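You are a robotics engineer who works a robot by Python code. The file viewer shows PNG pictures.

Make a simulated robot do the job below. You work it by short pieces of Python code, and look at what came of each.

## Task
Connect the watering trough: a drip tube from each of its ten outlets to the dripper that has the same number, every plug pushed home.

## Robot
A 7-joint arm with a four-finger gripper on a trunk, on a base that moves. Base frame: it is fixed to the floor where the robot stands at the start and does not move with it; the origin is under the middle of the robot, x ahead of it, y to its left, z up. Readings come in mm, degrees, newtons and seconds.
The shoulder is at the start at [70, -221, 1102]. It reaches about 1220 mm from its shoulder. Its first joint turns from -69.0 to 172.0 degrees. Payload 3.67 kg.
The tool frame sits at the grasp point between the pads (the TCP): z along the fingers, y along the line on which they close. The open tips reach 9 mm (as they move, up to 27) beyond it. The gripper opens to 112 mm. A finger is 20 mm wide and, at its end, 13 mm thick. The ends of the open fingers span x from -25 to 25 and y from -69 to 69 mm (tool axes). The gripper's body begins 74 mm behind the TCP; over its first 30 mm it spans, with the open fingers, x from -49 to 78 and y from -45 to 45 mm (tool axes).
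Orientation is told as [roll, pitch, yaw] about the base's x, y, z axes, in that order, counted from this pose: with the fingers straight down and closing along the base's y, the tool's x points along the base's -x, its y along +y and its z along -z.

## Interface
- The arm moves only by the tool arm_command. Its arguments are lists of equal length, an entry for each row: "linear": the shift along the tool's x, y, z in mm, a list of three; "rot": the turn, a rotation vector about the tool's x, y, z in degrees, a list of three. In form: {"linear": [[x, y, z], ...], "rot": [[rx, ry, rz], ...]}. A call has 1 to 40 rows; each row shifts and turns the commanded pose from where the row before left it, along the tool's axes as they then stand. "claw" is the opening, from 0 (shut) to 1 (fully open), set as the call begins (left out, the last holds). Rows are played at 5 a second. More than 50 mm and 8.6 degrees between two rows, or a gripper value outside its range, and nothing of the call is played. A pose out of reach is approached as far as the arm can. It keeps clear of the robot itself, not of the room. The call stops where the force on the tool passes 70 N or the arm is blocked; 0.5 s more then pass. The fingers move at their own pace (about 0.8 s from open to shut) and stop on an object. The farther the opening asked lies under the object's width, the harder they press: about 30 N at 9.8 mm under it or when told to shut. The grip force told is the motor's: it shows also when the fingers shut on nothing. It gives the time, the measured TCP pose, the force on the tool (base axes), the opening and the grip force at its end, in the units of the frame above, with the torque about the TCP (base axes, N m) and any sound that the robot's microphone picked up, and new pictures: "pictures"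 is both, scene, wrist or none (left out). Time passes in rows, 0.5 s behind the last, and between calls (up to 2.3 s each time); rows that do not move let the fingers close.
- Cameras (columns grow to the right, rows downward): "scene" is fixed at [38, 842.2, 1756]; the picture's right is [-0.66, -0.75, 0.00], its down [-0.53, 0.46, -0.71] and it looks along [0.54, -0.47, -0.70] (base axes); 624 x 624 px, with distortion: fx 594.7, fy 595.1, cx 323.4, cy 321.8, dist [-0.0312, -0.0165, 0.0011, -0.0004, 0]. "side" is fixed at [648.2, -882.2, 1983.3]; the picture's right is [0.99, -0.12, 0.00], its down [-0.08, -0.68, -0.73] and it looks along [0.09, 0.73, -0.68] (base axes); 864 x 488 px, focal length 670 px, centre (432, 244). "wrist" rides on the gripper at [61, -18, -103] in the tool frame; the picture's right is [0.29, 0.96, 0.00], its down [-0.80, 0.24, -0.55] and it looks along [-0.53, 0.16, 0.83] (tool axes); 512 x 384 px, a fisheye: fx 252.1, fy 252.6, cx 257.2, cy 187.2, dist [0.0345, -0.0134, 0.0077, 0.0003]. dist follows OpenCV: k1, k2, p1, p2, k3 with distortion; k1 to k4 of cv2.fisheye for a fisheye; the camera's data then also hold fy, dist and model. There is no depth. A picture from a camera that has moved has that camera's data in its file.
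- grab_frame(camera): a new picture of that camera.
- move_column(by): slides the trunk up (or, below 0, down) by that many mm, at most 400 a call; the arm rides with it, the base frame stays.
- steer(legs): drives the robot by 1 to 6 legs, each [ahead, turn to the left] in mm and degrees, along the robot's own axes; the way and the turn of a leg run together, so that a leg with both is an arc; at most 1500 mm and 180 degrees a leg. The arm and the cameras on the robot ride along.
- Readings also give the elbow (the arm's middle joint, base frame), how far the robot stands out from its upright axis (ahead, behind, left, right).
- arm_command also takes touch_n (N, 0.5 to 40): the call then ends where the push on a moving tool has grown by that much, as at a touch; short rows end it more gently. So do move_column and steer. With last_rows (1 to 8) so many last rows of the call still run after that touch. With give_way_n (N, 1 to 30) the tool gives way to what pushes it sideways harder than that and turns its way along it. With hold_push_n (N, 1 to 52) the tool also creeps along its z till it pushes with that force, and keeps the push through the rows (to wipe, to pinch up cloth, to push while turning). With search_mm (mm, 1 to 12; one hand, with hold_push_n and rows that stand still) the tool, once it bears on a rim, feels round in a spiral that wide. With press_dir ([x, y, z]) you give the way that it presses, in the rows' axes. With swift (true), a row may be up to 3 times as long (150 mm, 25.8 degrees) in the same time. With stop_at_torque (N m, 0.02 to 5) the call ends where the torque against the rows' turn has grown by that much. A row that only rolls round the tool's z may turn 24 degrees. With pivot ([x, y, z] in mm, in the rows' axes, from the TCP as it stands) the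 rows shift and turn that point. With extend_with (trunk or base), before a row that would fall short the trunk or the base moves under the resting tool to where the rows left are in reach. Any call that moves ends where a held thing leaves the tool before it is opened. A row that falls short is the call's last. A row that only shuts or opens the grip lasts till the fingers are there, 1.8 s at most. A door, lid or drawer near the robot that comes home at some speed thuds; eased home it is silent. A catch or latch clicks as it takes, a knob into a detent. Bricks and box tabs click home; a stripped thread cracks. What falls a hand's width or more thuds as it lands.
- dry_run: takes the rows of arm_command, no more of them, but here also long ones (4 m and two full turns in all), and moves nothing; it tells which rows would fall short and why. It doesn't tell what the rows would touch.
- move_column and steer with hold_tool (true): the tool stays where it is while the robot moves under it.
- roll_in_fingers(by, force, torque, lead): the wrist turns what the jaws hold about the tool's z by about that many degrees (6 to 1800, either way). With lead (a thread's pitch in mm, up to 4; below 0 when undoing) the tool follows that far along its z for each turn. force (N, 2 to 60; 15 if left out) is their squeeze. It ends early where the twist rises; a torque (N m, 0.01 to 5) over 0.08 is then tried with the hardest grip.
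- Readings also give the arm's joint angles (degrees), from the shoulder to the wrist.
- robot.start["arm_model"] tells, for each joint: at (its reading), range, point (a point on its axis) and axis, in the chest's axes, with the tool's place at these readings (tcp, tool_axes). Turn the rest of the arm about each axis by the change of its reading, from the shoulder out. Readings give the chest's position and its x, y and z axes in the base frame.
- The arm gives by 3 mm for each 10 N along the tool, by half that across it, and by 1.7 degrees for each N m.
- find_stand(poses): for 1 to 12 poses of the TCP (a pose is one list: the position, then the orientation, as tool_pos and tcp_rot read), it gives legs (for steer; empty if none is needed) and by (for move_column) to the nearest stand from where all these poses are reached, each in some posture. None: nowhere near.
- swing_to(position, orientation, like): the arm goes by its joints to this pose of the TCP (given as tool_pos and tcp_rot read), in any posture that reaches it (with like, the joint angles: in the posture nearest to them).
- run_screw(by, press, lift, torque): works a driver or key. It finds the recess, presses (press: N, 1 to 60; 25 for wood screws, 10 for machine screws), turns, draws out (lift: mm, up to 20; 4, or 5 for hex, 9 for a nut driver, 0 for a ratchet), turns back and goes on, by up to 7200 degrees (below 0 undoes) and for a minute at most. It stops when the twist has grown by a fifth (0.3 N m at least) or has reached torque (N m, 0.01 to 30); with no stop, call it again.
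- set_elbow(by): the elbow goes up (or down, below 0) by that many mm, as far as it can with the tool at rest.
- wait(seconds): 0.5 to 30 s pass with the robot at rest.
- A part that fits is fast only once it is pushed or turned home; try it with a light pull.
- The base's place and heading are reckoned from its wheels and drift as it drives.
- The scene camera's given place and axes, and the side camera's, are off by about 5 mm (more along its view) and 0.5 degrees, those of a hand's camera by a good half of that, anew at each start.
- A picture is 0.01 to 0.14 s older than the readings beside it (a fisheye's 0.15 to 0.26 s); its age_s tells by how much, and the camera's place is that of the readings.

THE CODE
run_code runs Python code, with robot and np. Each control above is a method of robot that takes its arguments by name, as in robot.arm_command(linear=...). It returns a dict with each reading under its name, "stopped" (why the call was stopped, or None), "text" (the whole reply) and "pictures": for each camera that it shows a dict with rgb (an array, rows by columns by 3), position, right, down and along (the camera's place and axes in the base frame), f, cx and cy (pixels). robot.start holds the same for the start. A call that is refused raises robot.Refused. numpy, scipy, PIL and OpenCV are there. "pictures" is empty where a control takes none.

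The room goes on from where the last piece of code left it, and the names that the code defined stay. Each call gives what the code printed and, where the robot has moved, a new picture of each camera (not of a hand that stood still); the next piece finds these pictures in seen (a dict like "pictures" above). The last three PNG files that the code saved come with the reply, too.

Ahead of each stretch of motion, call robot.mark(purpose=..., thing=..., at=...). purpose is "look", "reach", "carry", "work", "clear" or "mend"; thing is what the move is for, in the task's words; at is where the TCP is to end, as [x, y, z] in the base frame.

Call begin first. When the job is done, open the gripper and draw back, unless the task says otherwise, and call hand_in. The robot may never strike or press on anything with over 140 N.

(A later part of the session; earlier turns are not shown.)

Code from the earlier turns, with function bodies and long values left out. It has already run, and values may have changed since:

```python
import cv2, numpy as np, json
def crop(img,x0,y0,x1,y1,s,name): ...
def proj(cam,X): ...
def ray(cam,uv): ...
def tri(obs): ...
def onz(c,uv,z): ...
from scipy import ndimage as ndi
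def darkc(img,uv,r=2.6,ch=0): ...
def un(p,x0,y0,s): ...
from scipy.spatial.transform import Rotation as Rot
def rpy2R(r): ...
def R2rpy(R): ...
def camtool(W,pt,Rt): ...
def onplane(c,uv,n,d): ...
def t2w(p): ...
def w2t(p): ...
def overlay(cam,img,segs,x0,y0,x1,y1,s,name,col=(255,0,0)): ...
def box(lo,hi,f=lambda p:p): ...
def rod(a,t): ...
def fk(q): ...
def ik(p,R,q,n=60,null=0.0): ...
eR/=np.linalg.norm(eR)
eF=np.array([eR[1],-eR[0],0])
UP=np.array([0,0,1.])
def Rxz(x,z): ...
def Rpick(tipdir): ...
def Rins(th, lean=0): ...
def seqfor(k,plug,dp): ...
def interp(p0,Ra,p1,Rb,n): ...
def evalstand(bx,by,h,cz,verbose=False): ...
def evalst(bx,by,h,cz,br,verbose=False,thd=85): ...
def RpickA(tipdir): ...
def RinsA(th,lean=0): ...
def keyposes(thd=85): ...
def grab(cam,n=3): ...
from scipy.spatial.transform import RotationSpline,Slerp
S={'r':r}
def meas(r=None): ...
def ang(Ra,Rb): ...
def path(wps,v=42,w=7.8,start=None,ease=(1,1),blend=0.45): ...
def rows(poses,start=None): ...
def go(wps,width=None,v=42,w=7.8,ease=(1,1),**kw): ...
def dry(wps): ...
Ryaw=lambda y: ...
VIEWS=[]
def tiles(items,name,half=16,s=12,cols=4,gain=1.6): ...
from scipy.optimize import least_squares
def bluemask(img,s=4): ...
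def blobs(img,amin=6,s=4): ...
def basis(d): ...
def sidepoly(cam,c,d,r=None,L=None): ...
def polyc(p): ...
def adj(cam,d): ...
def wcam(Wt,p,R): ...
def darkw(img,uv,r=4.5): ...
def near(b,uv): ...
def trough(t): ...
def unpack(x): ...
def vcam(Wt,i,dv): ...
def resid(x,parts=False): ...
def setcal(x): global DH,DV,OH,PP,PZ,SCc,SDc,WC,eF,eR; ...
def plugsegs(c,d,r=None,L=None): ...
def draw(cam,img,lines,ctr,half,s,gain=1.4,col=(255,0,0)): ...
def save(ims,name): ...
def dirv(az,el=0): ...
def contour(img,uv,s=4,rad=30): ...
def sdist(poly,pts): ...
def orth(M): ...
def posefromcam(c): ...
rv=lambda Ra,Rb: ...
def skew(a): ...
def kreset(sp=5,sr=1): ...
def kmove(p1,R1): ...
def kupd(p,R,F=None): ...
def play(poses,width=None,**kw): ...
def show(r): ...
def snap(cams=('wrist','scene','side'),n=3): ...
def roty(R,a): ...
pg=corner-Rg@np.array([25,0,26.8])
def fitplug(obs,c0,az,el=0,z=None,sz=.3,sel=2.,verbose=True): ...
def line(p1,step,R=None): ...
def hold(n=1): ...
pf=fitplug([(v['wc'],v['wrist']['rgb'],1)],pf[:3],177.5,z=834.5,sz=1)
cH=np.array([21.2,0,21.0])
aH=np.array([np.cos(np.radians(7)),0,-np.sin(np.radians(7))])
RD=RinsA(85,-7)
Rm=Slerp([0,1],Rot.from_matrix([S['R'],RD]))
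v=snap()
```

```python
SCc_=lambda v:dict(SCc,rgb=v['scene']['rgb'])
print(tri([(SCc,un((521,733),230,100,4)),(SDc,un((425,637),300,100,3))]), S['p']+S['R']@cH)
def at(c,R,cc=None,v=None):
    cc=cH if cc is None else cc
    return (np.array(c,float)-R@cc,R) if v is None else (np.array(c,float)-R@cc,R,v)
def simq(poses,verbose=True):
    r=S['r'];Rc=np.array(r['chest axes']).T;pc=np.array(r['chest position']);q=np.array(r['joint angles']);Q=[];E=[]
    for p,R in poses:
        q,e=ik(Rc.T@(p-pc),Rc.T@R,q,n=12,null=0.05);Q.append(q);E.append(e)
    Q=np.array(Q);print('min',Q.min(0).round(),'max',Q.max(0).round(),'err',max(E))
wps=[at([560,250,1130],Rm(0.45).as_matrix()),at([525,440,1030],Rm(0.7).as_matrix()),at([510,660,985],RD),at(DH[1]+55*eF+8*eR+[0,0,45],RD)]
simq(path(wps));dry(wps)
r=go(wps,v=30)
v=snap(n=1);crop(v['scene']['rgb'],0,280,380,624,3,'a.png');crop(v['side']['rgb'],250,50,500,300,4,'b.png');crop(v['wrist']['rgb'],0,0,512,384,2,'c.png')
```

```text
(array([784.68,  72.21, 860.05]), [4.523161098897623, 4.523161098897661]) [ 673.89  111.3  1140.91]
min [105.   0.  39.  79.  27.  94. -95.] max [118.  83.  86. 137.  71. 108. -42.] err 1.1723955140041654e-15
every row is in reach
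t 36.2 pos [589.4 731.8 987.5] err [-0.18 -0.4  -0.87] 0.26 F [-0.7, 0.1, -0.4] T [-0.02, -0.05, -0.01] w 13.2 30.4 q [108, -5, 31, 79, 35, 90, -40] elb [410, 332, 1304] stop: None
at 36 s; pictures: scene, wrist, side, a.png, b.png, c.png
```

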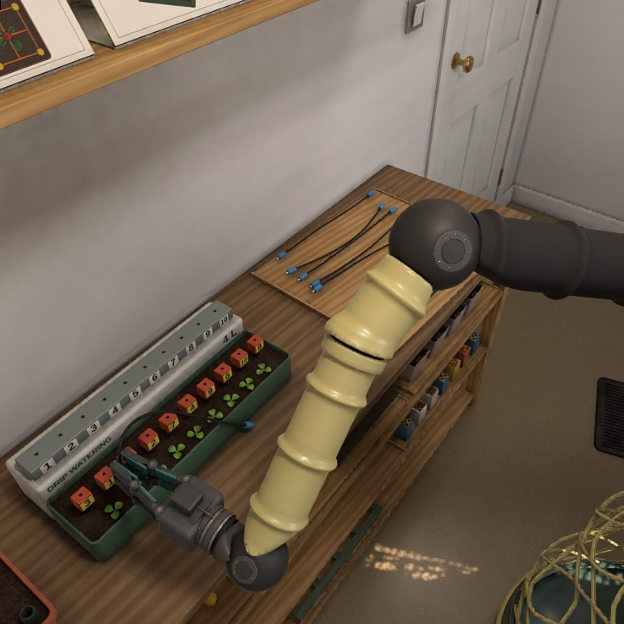

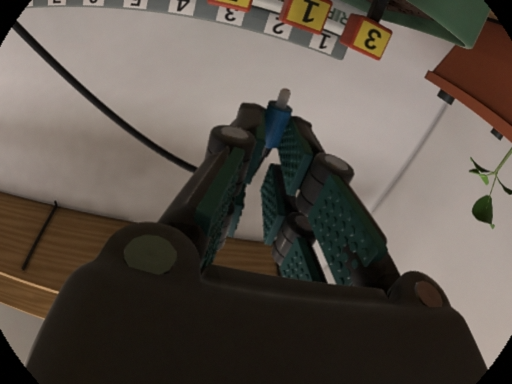

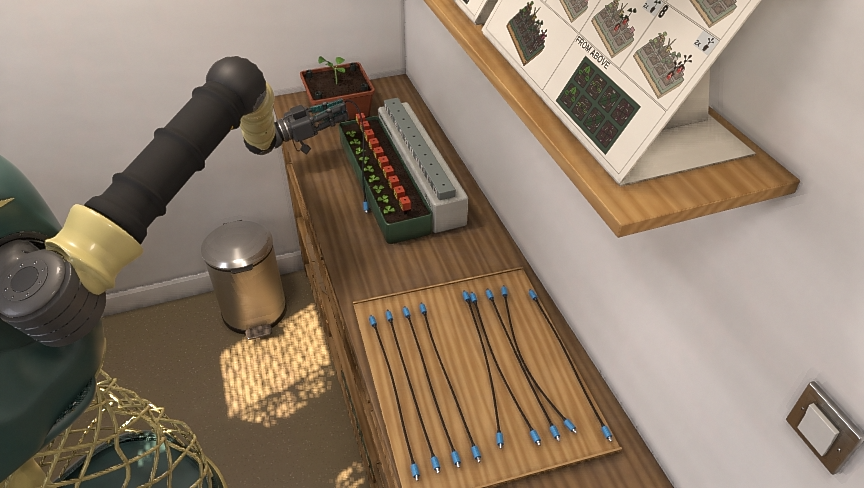

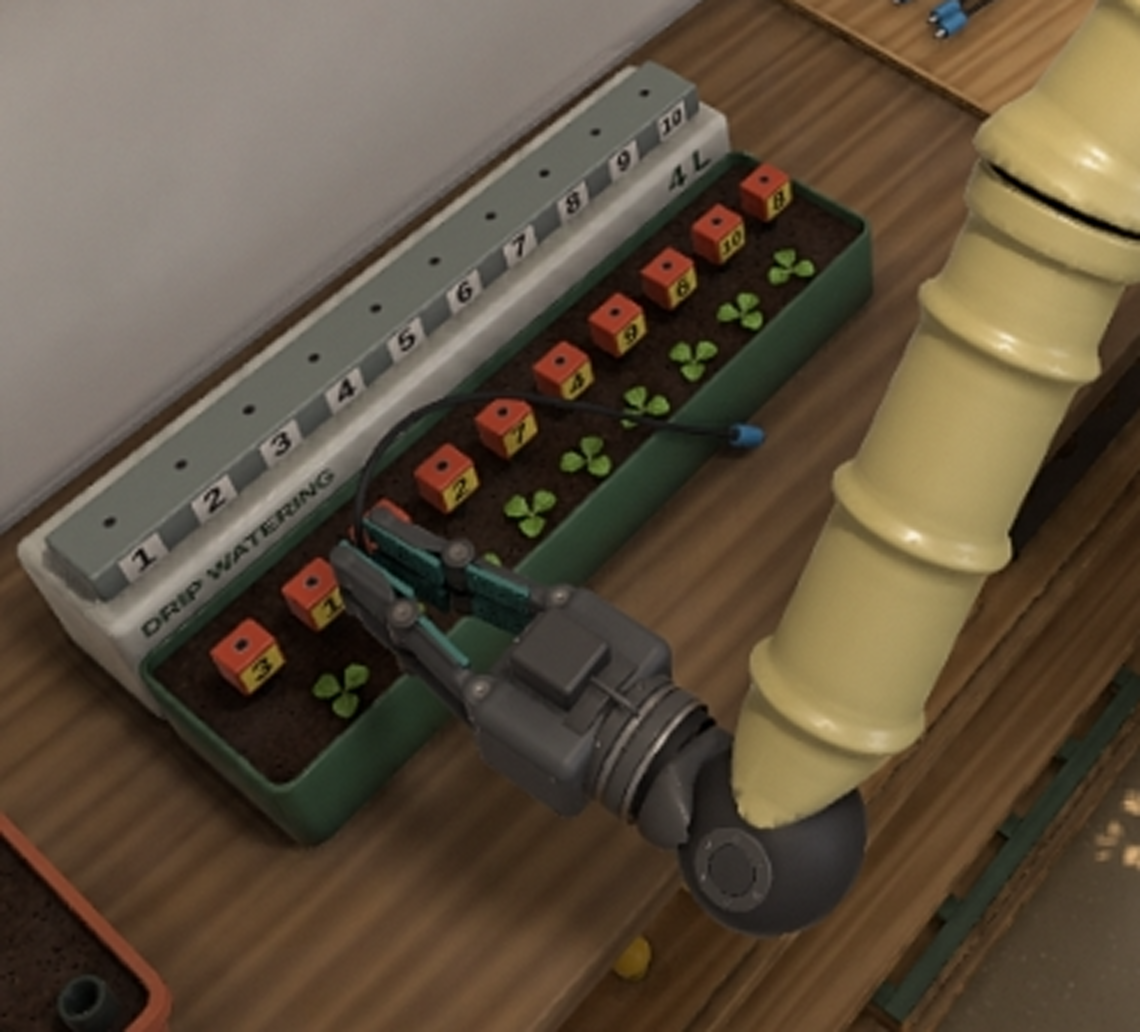

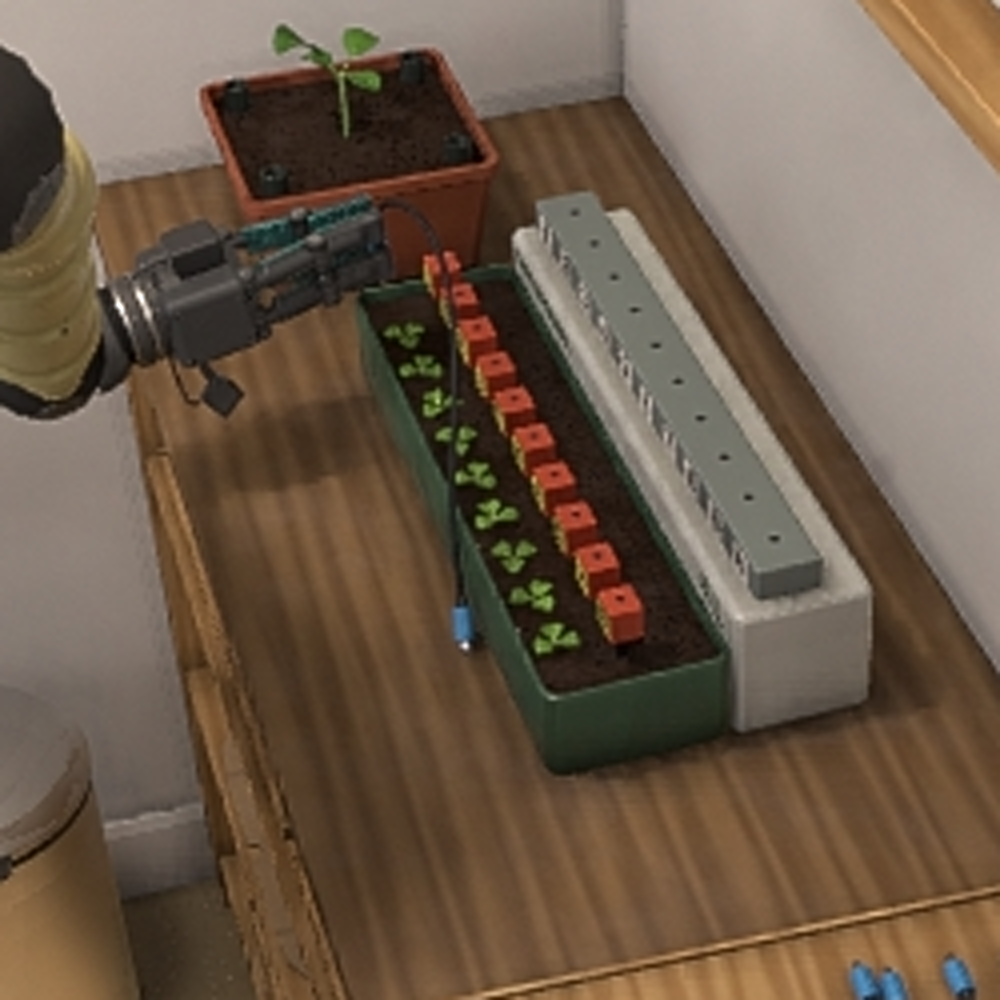

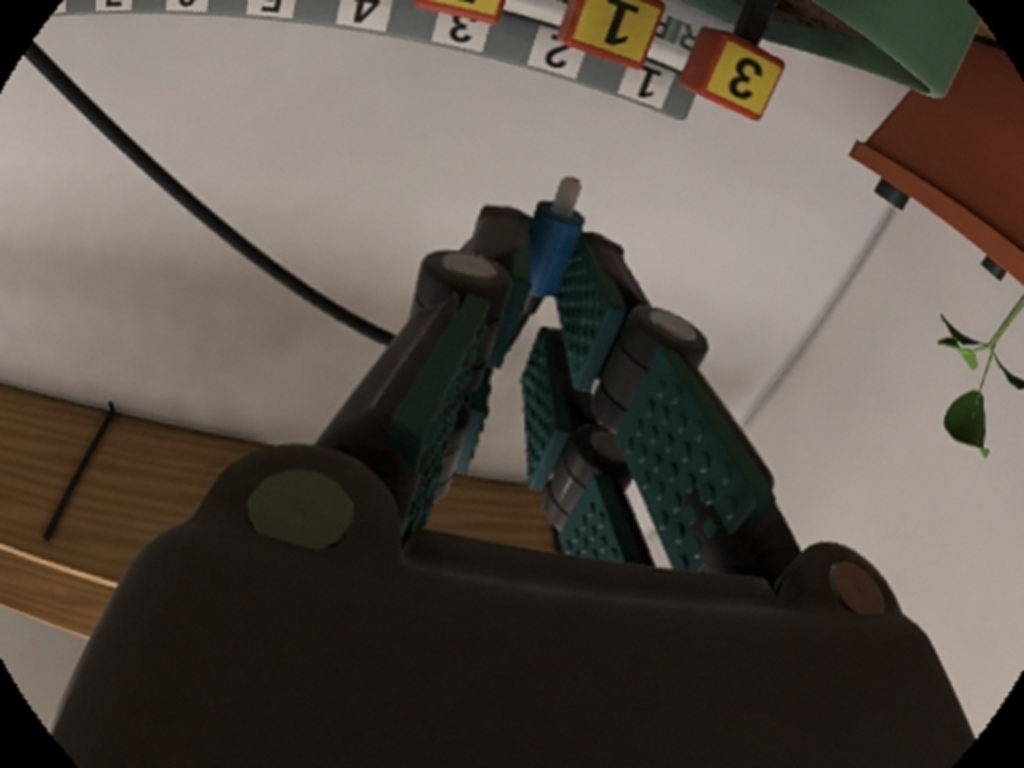

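```python
v=snap()
B,e=tri([(SCc,un((745,436),0,280,3)),(SDc,un((462,625),250,50,4))]);print(B,e,'front of drippers',(B-DH[1])@eF,'right',(B-DH[1])@eR)
pf=fitplug([(SCc,v['scene']['rgb'],1),(SDc,v['side']['rgb'],1)],B,-95,-30,sel=30)
def curve3(camA,ptsA,camB,ptsB):
    from scipy.interpolate import splprep,splev
    tb,_=splprep(np.array(ptsB).T,s=0,k=min(3,len(ptsB)-1));Bd=np.array(splev(np.linspace(0,1,400),tb)).T;out=[]
    for a in ptsA:
        c=[tri([(camA,a),(camB,b)]) for b in Bd[::2]];c=[t for t in c if 815<t[0][2]<1150];i=np.argmin([t[1][0] for t in c]);out.append(np.r_[c[i][0],c[i][1][0]])
    return np.array(out)
print(curve3(SCc,[un(p,0,280,3) for p in[(362,490),(385,440),(430,405),(490,397),(560,403),(640,418),(720,432)]],SDc,[un(p,250,50,4) for p in[(380,205),(405,205),(432,230),(450,290),(455,400),(456,500),(460,605)]]))
p,R=v['est']
for uv in [(513,660),(566,698),(607,652),(556,610)]: print('box top',onplane(camtool(SCc,p,R),un(uv,0,280,3),[1,0,0],-49))
for uv in [(478,730),(575,815),(665,640),(575,585)]: print('body',onplane(camtool(SCc,p,R),un(uv,0,280,3),[1,0,0],-22))
T=lambda q:p+R@np.array(q,float)
segs=box((-49,-18,-122),(-26,18,-88),T)+box((-26,-42,-140),(26,42,-76),T)+box((5,6.6,-18),(25,19.6,26),T)+box((-25,-19.6,-18),(-5,-6.6,26),T)
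th=np.linspace(0,2*np.pi,30);cw=T((0,0,-221));
def sph(cam,c,r):
    d,u,w=basis(c-cam['position']);return c+r*(np.outer(np.cos(th),u)+np.outer(np.sin(th),w))
save([draw(c,im,[np.linspace(a,b,3) for a,b in segs]+[sph(c,cw,46)]+plugsegs(pf[:3],dirv(pf[3],pf[4])),proj(c,T((0,0,-110))),h,s) for c,im,h,s in((SCc,v['scene']['rgb'],100,4),(SDc,v['side']['rgb'],80,5))],'a.png')
save([draw(c,im,plugsegs(pf[:3],dirv(pf[3],pf[4])),proj(c,pf[:3]),20,14) for c,im in((SCc,v['scene']['rgb']),(SDc,v['side']['rgb']))]+[draw(v['wc'],v['wrist']['rgb'],plugsegs(T(cH),R@aH),proj(v['wc'],T(cH+5*aH)),40,7)],'b.png')
```

```text
[644.4  496.31 834.82] [0.4585030368934645, 0.45850303689354877] front of drippers 75.05541097301465 right 252.1925147650677
plug [645.21 496.65 836.52 -89.81 -44.85] res 0.35 66
[[ 654.76  719.11  981.06    0.03]
 [ 646.76  701.31 1016.44    0.  ]
 [ 653.61  672.5  1013.24    0.03]
 [ 656.59  640.37  989.03    0.02]
 [ 653.95  604.65  955.18    0.12]
 [ 648.64  562.03  908.72    0.2 ]
 [ 644.34  513.8   855.5     0.05]]
box top [-49.    16.16 -90.41]
box top [ -49.     16.94 -121.28]
box top [ -49.    -10.33 -122.47]
box top [-49.   -13.5  -90.46]
body [-22.   42.2 -89.4]
body [ -22.     48.33 -149.94]
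body [ -22.    -39.84 -131.99]
body [-22.   -38.32 -79.33]
at 36 s; pictures: a.png, b.png
```

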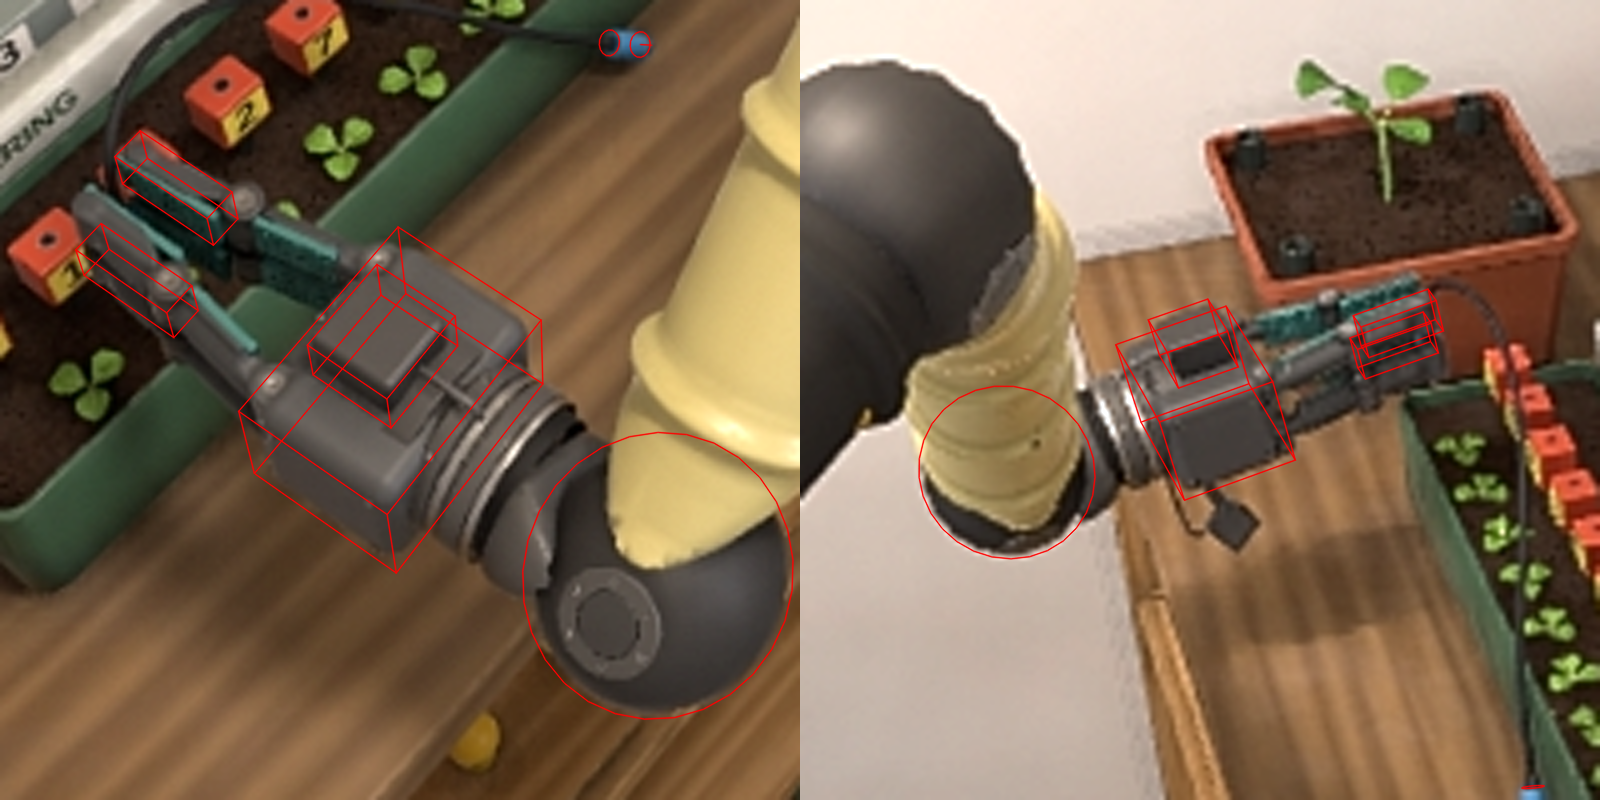

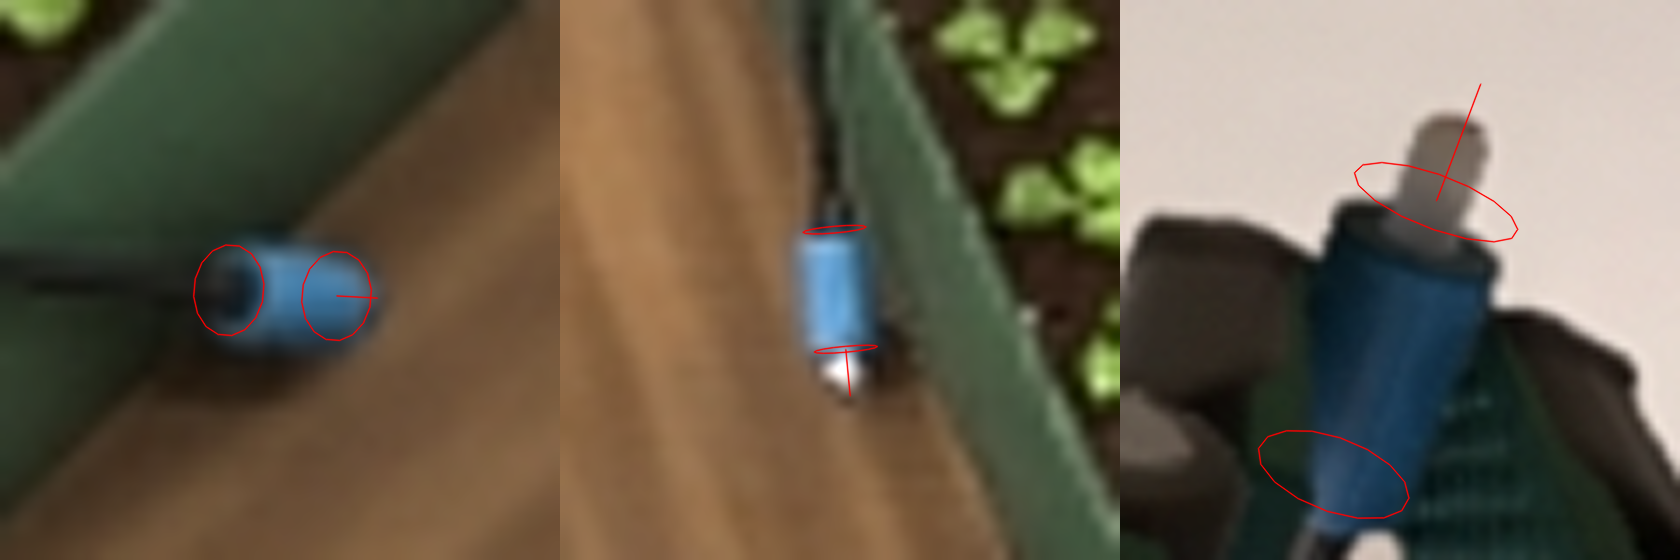

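```python
PLn=22.;cH=np.array([19.7,0,21.5])
robot.mark(purpose='mend',thing='loose end of the drip tube',at=[380,672,1035])
r=go([at([400,680,1020],RD)],v=26)
robot.mark(purpose='carry',thing='drip tube, first plug to dripper 1',at=[float(t) for t in DH[1]+[0,0,12]-RD@cH])
r=go([at(DH[1]+60*eF+[0,0,45],RD),at(DH[1]+[0,0,26],RD,v=18)],v=30)
v=snap();crop(v['scene']['rgb'],0,280,380,624,3,'a.png');crop(v['side']['rgb'],250,50,500,300,4,'b.png');crop(v['wrist']['rgb'],130,0,430,200,4,'c.png')
```

```text
t 38.7 pos [ 376.2  673.3 1036.9] err [-1.13  0.36 -0.03] 0.25 F [-0.3, 1.0, -1.1] T [0.03, 0.04, 0.0] w 13.2 29.5 q [116, -11, 41, 98, 45, 109, -38] elb [341, 347, 1374] stop: None
t 41.8 pos [641.7 751.1 968.7] err [ 0.39 -0.54  0.88] 0.26 F [-0.3, 0.6, -0.1] T [0.02, -0.01, 0.0] w 13.2 29.9 q [104, -5, 29, 70, 33, 85, -42] elb [419, 334, 1267] stop: None
at 42 s; pictures: scene, wrist, side, a.png, b.png, c.png
```

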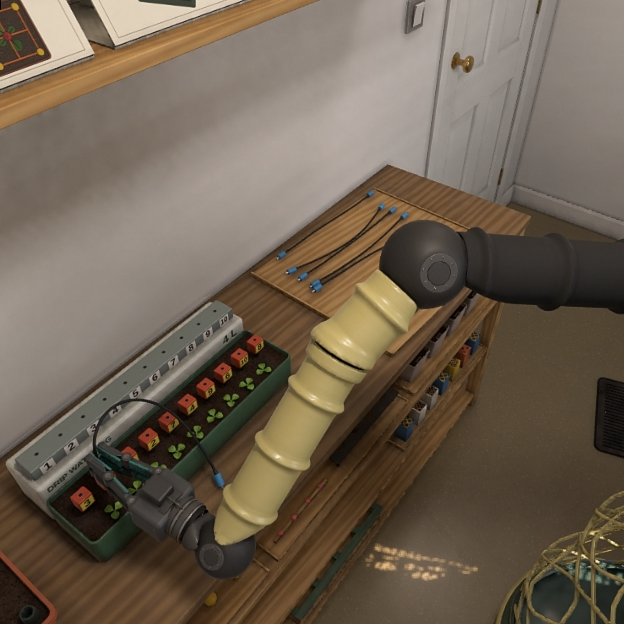

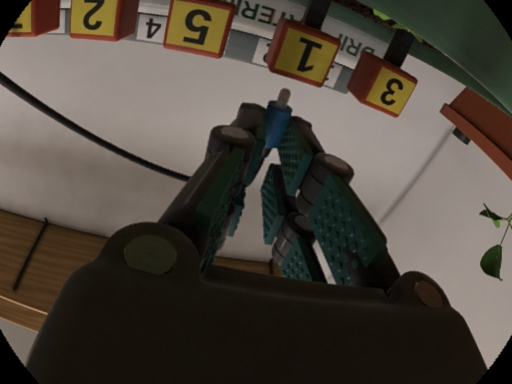

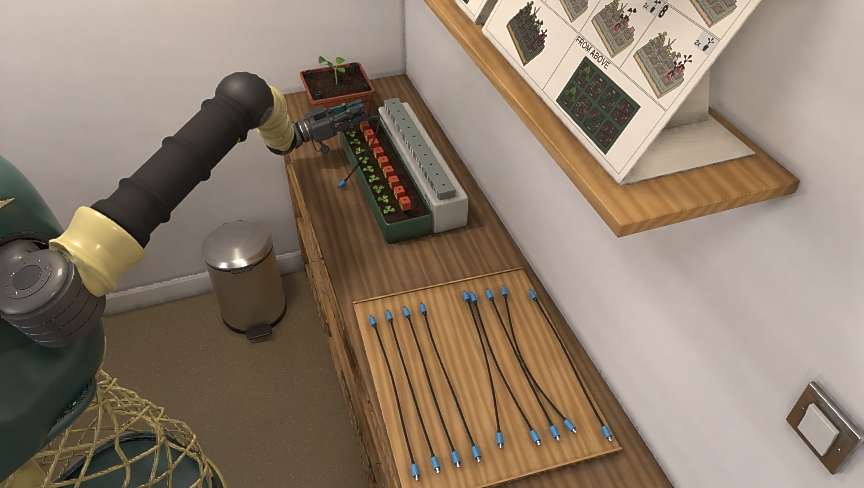

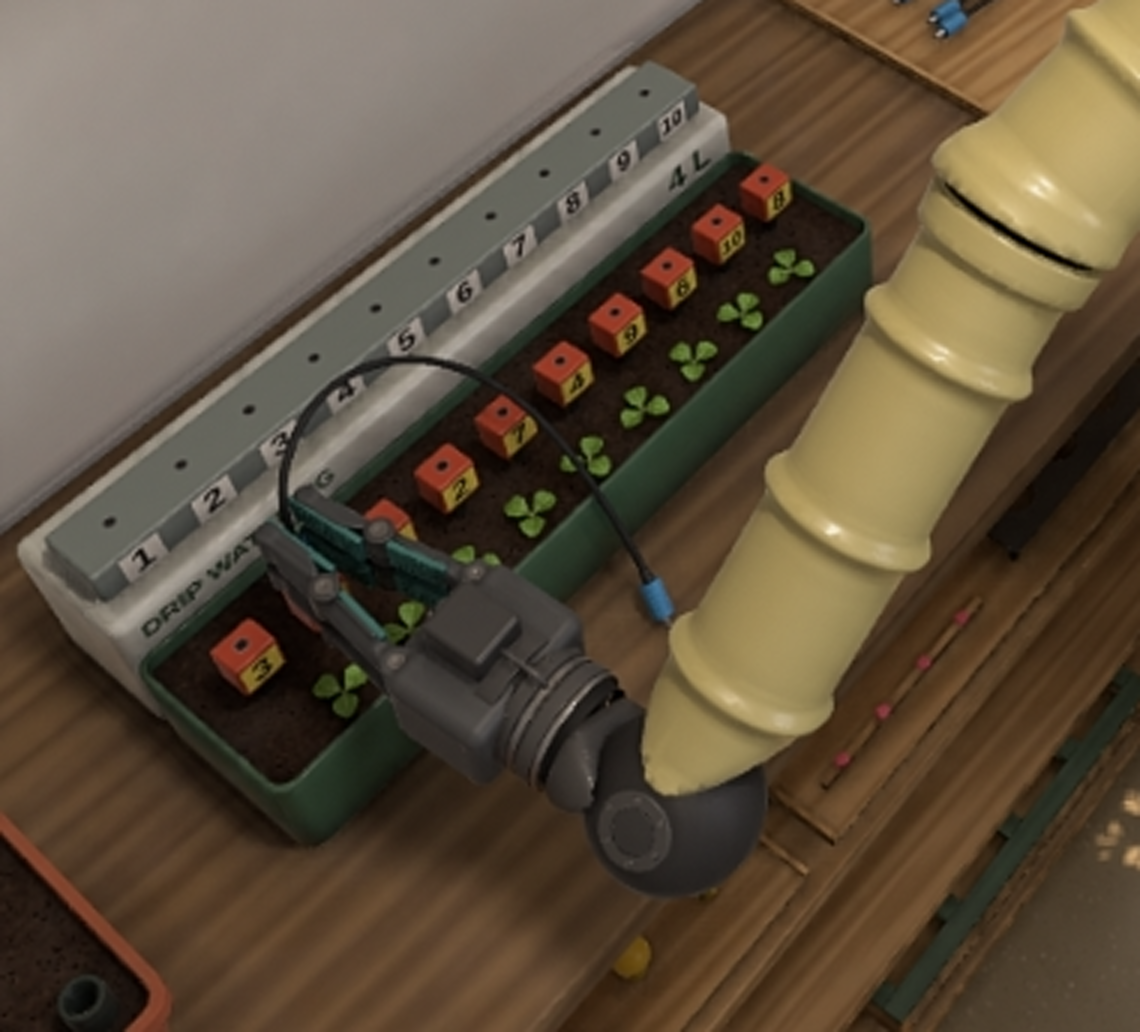

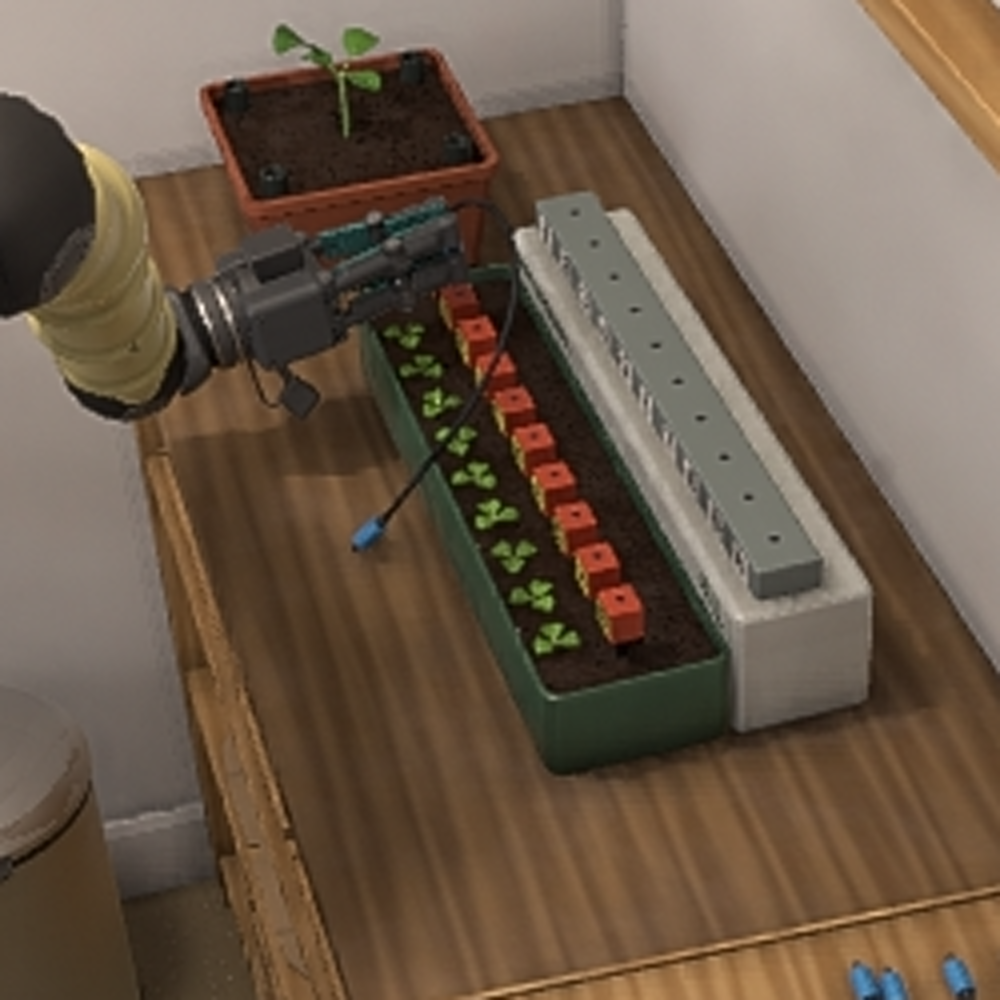

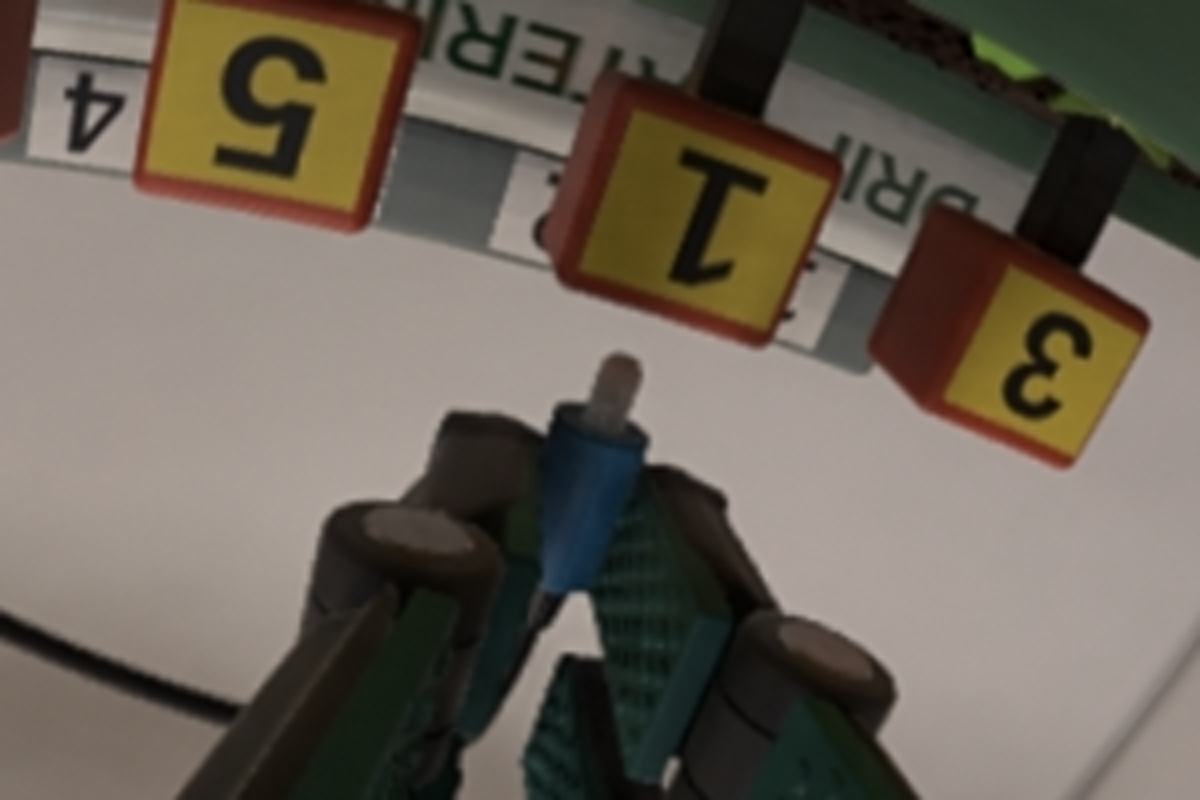

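```python
def yblobs(img,s=4,amin=40):
    a=cv2.resize(img.astype(np.float32),None,fx=s,fy=s,interpolation=cv2.INTER_CUBIC)
    R_,G_,B_=a[...,0],a[...,1],a[...,2]
    m=(G_>0.62*R_)&(G_<1.0*R_)&(B_<0.42*G_)&(G_>50)
    m=ndi.binary_opening(m,iterations=2);l,n=ndi.label(m);o=[]
    for i,sl in enumerate(ndi.find_objects(l)):
        ys,xs=np.nonzero(l[sl]==i+1)
        if len(xs)<amin*s*s:continue
        h=cv2.convexHull(np.c_[xs+sl[1].start,ys+sl[0].start].astype(np.int32))[:,0,:].astype(float);h=(h+.5)/s-.5
        c,A=polyc(h);o.append((c,A,h))
    return o
def labelpoly(cam,D,e,f,hf,dz,w=19.,h=19.):
    c=D+f*hf-UP*dz;t=np.linspace(-1,1,4)[:-1]
    pts=[c+e*w/2*a+UP*h/2 for a in t]+[c+e*w/2-UP*h/2*a for a in t]+[c-e*w/2*a-UP*h/2 for a in t]+[c-e*w/2+UP*h/2*a for a in t]
    return proj(cam,np.array(pts))
for i in (0,len(VIEWS)-1):
    vv=VIEWS[i];c=wcam(WC,*vv['est']);Y=yblobs(vv['wrist']['rgb'])
    print([(y[0].round(1).tolist(),round(y[1])) for y in Y]);print([(k,polyc(labelpoly(c,DH[k],eR,eF,12,12))[0].round(1).tolist(),round(polyc(labelpoly(c,DH[k],eR,eF,12,12))[1])) for k in range(8)])
def dbox(k): return [np.linspace(a,b,3) for a,b in box((-12,-12,-24),(12,12,0),lambda q:DH[k]+q[0]*eR+q[1]*eF+q[2]*UP)]+[np.array([DH[k],DH[k]+[0,0,10]])]
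p,R=v['est'];T=lambda q:p+R@np.array(q,float)
save([draw(v['wc'],v['wrist']['rgb'],dbox(0)+dbox(1)+dbox(2)+plugsegs(T(cH),R@aH),(290,100),130,5)],'a.png')
```

```text
[([162.5, 142.6], 44), ([177.5, 146.5], 52), ([208.4, 155.4], 47), ([224.4, 159.1], 54), ([255.4, 168.1], 49), ([300.6, 181.4], 46)]
[(0, [428.7, 221.3], 62), (1, [405.9, 213.9], 80), (2, [378.5, 205.1], 103), (3, [345.7, 194.9], 131), (4, [307.2, 183.1], 161), (5, [263.6, 170.2], 185), (6, [216.8, 156.6], 197), (7, [169.7, 143.5], 191)]
[([80.8, 15.1], 471), ([104.4, 17.3], 531), ([181.5, 21.5], 742), ([213.4, 27.3], 665), ([24.9, 19.7], 152), ([304.5, 54.5], 2034), ([381.9, 85.6], 583), ([398.6, 94.2], 506)]
[(0, [392.4, 93.7], 1226), (1, [306.7, 57.7], 2003), (2, [195.7, 27.5], 2301), (3, [90.0, 14.6], 1729), (4, [11.1, 14.9], 1078), (5, [-44.0, 19.7], 672), (6, [-83.4, 25.2], 440), (7, [-112.8, 30.3], 302)]
at 42 s; pictures: a.png
```

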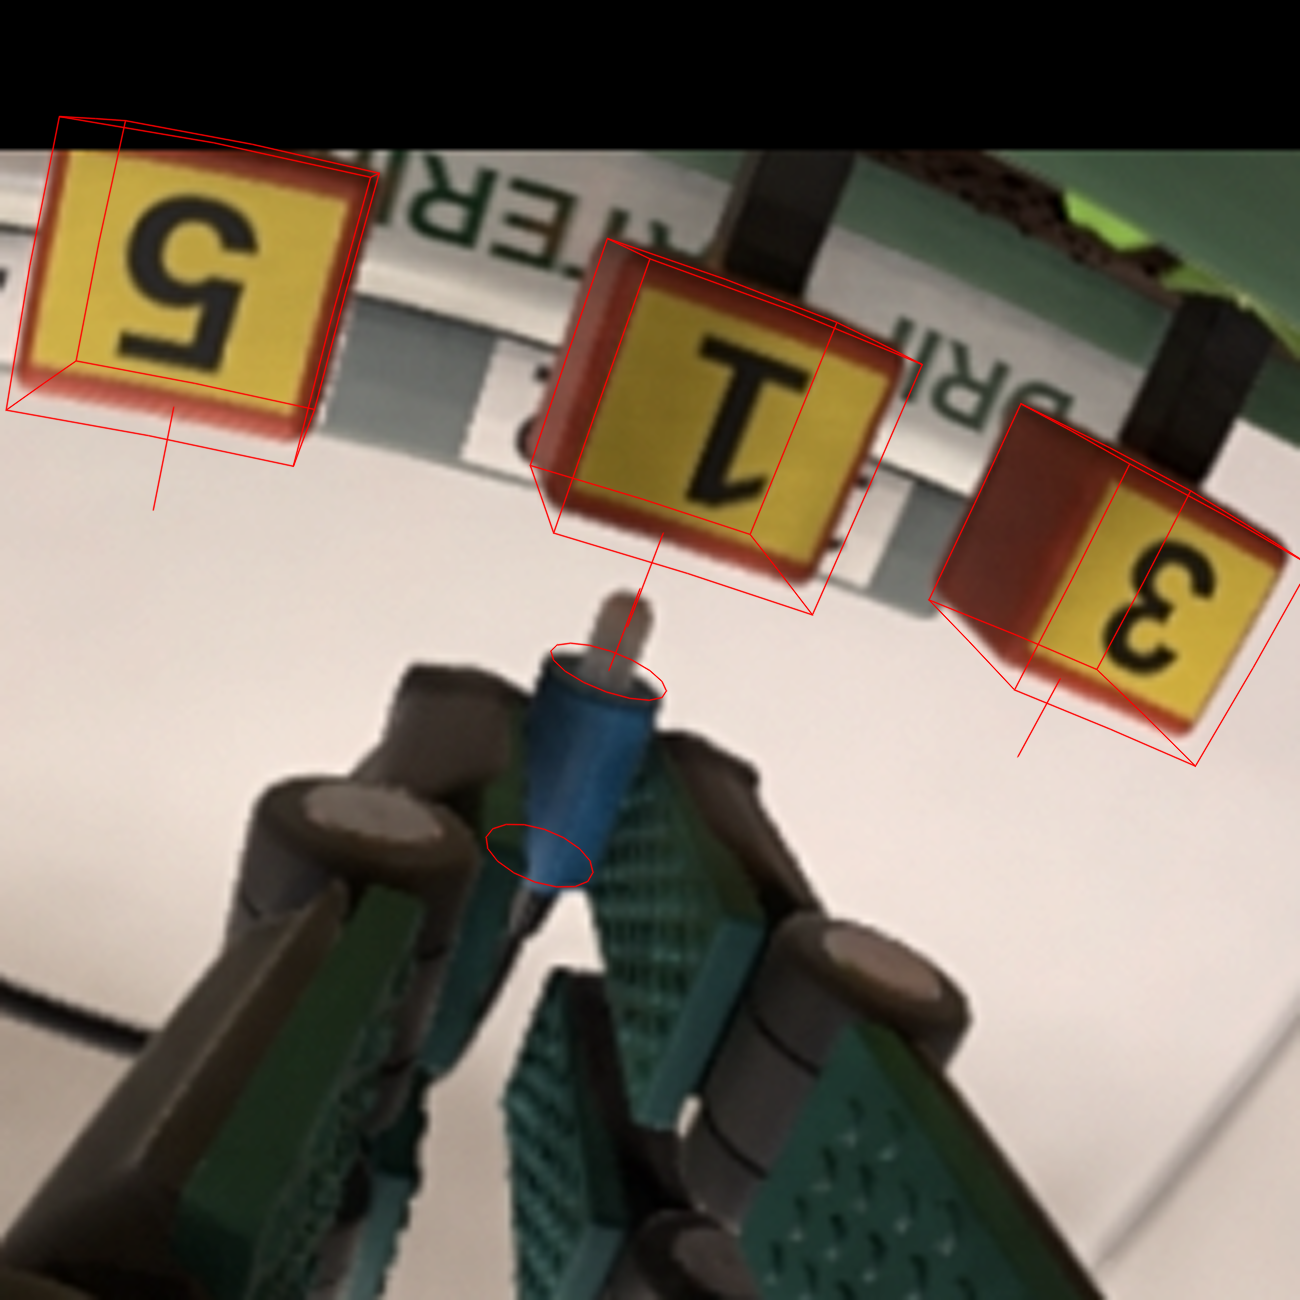

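```python
robot.mark(purpose='work',thing='plug into dripper 1',at=[float(t) for t in DH[1]+[0,0,10]-RD@cH])
tgt=DH[1]-0.5*eF+0.3*eR
def held(): return S['p']+S['R']@cH
r=play(line(tgt+[0,0,7]-RD@cH,2.0,RD),touch_n=4)
print('plug centre over hole',held()-DH[1], meas()[0]+meas()[1]@cH-DH[1])
v=snap(('wrist',));crop(v['wrist']['rgb'],130,0,430,200,4,'c.png')
```

```text
t 44.0 pos [641.7 751.1 958.3] err [-0.16 -0.36  9.48] 0.39 F [0.7, -1.1, 0.2] T [-0.01, 0.01, -0.01] w 13.2 29.2 q [103, -5, 29, 70, 33, 85, -42] elb [421, 336, 1260] stop: stopped in row 8: the force on the tool changed by as much as was asked; the commanded pose now lies on the row's line, as far along as the tool got
    stopped in row 8: the force on the tool changed by as much as was asked; the commanded pose now lies on the row's line, as far along as the tool got
plug centre over hole [ 0.49 -0.68 16.56] [ 0.49 -0.68 16.56]
at 44 s; pictures: scene, wrist, side, c.png
```

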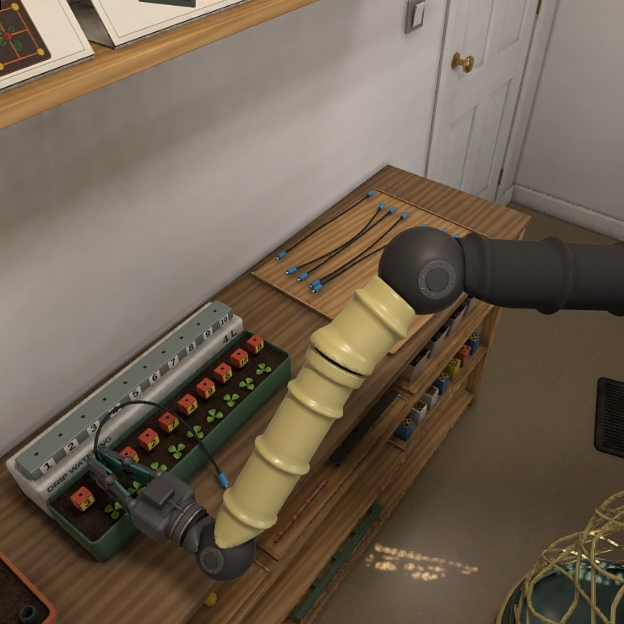

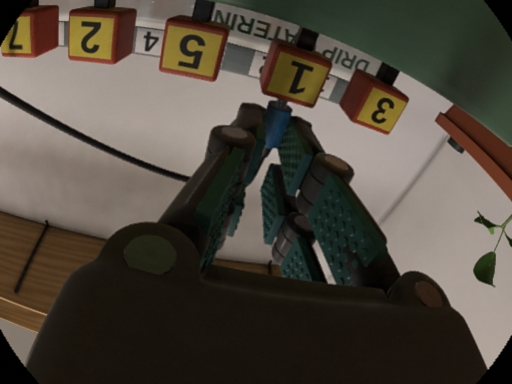

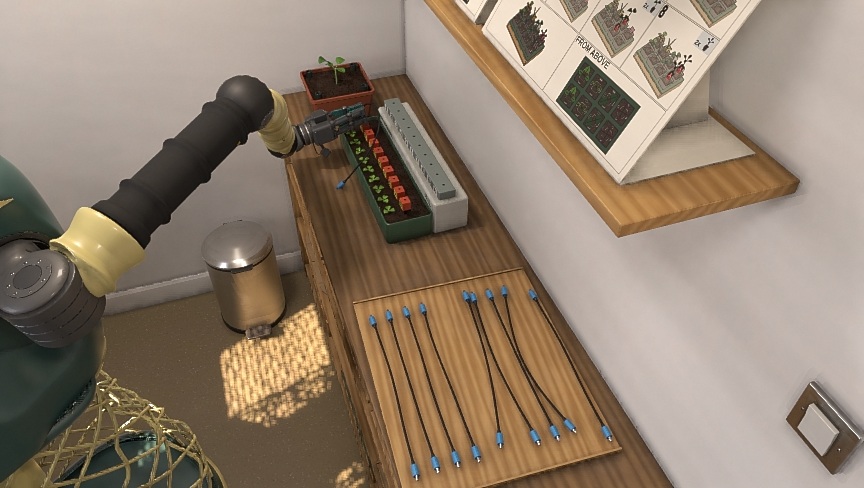

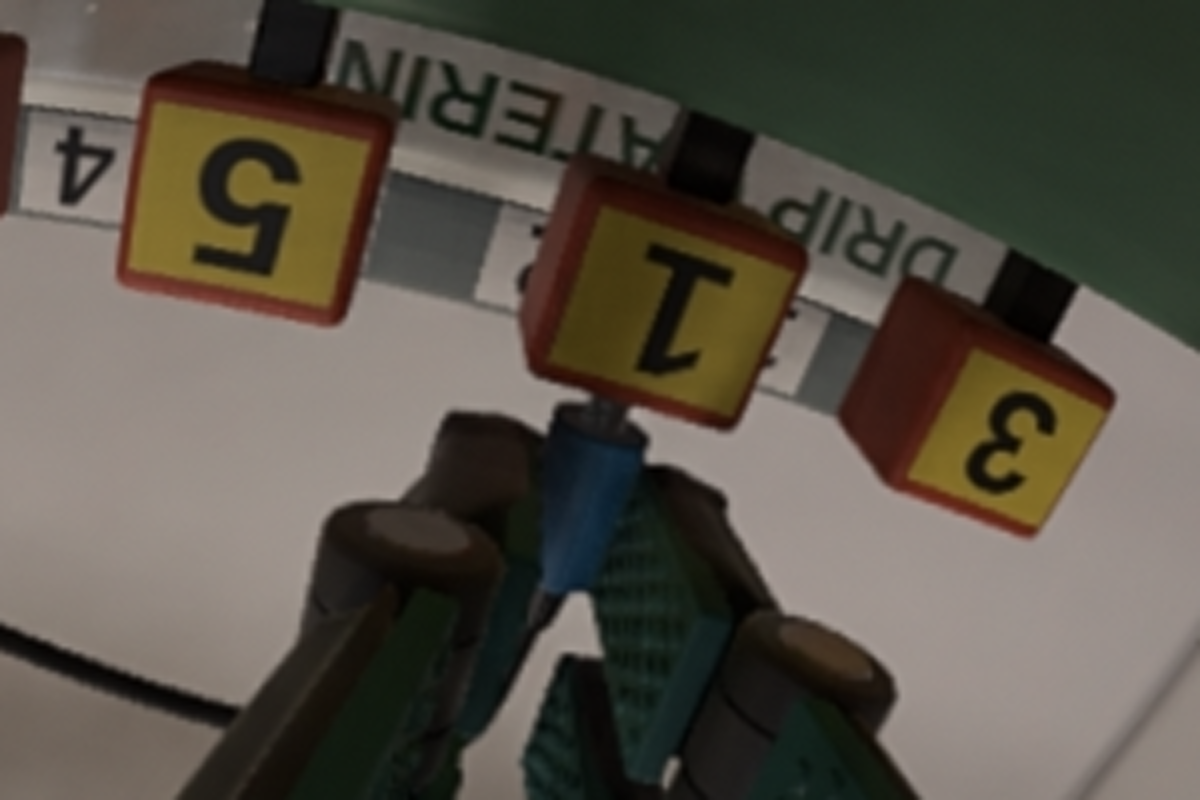

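```python
r=play(hold(3),hold_push_n=18,search_mm=3,press_dir=[float(t) for t in aH])
print(r['text'])
print('plug centre over hole',held()-DH[1], meas()[0]+meas()[1]@cH-DH[1])
v=snap(('wrist',));crop(v['wrist']['rgb'],130,0,430,200,4,'c.png')
```

```text
t 57.5 pos [641.1 750.9 949.7] err [-0.9  -0.73 -8.65] 4.63 F [-2.1, -4.1, 4.3] T [-0.11, 0.02, -0.08] w 13.2 29.9 q [101, -6, 27, 66, 32, 88, -39] elb [409, 349, 1240] stop: stopped in row 3: it sank and bears again, or is held from two sides; the commanded pose is now the measured one
    mean force: [0.26, -0.7, 7.37]
    the tool went since the first touch: [-0.9, -0.7, -7.2]
    heard: snap
    stopped in row 3: it sank and bears again, or is held from two sides; the commanded pose is now the measured one
t: 57.5
tool_pos: [641.1, 750.9, 949.7]
tcp_rot: [169.9, -78.9, -154.5]
ft_force: [-2.1, -4.1, 4.3]
mean force: [0.26, -0.7, 7.37]
ft_torque: [-0.11, 0.02, -0.08]
grip_width: 13.2
gripper_force: 29.9
joint angles: [101.0, -6.4, 27.2, 66.4, 32.4, 88.1, -39.1]
elbow: [408.7, 348.9, 1240.0]
joints allow a turn about the tool's z of: [260.0, -140.0]
the tool went since the first touch: [-0.9, -0.7, -7.2]
trunk travel left (down, up): [-622.0, 218.0]
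robot x, y, heading: [-91.3, 16.5, 47.7]
stands out: [1072.0, 280.0, 300.0, 300.0]
chest position: [-92.1, 15.5, 1174.4]
chest axes: [[0.6741, 0.7386, 0.0005], [-0.7386, 0.6741, 0.0001], [-0.0003, -0.0005, 1.0]]
heard: snap
stopped in row 3: it sank and bears again, or is held from two sides; the commanded pose is now the measured one
plug centre over hole [1.52 0.03 9.  ] [ 0.92 -0.63  9.56]
at 57 s; pictures: scene, wrist, side, c.png
```

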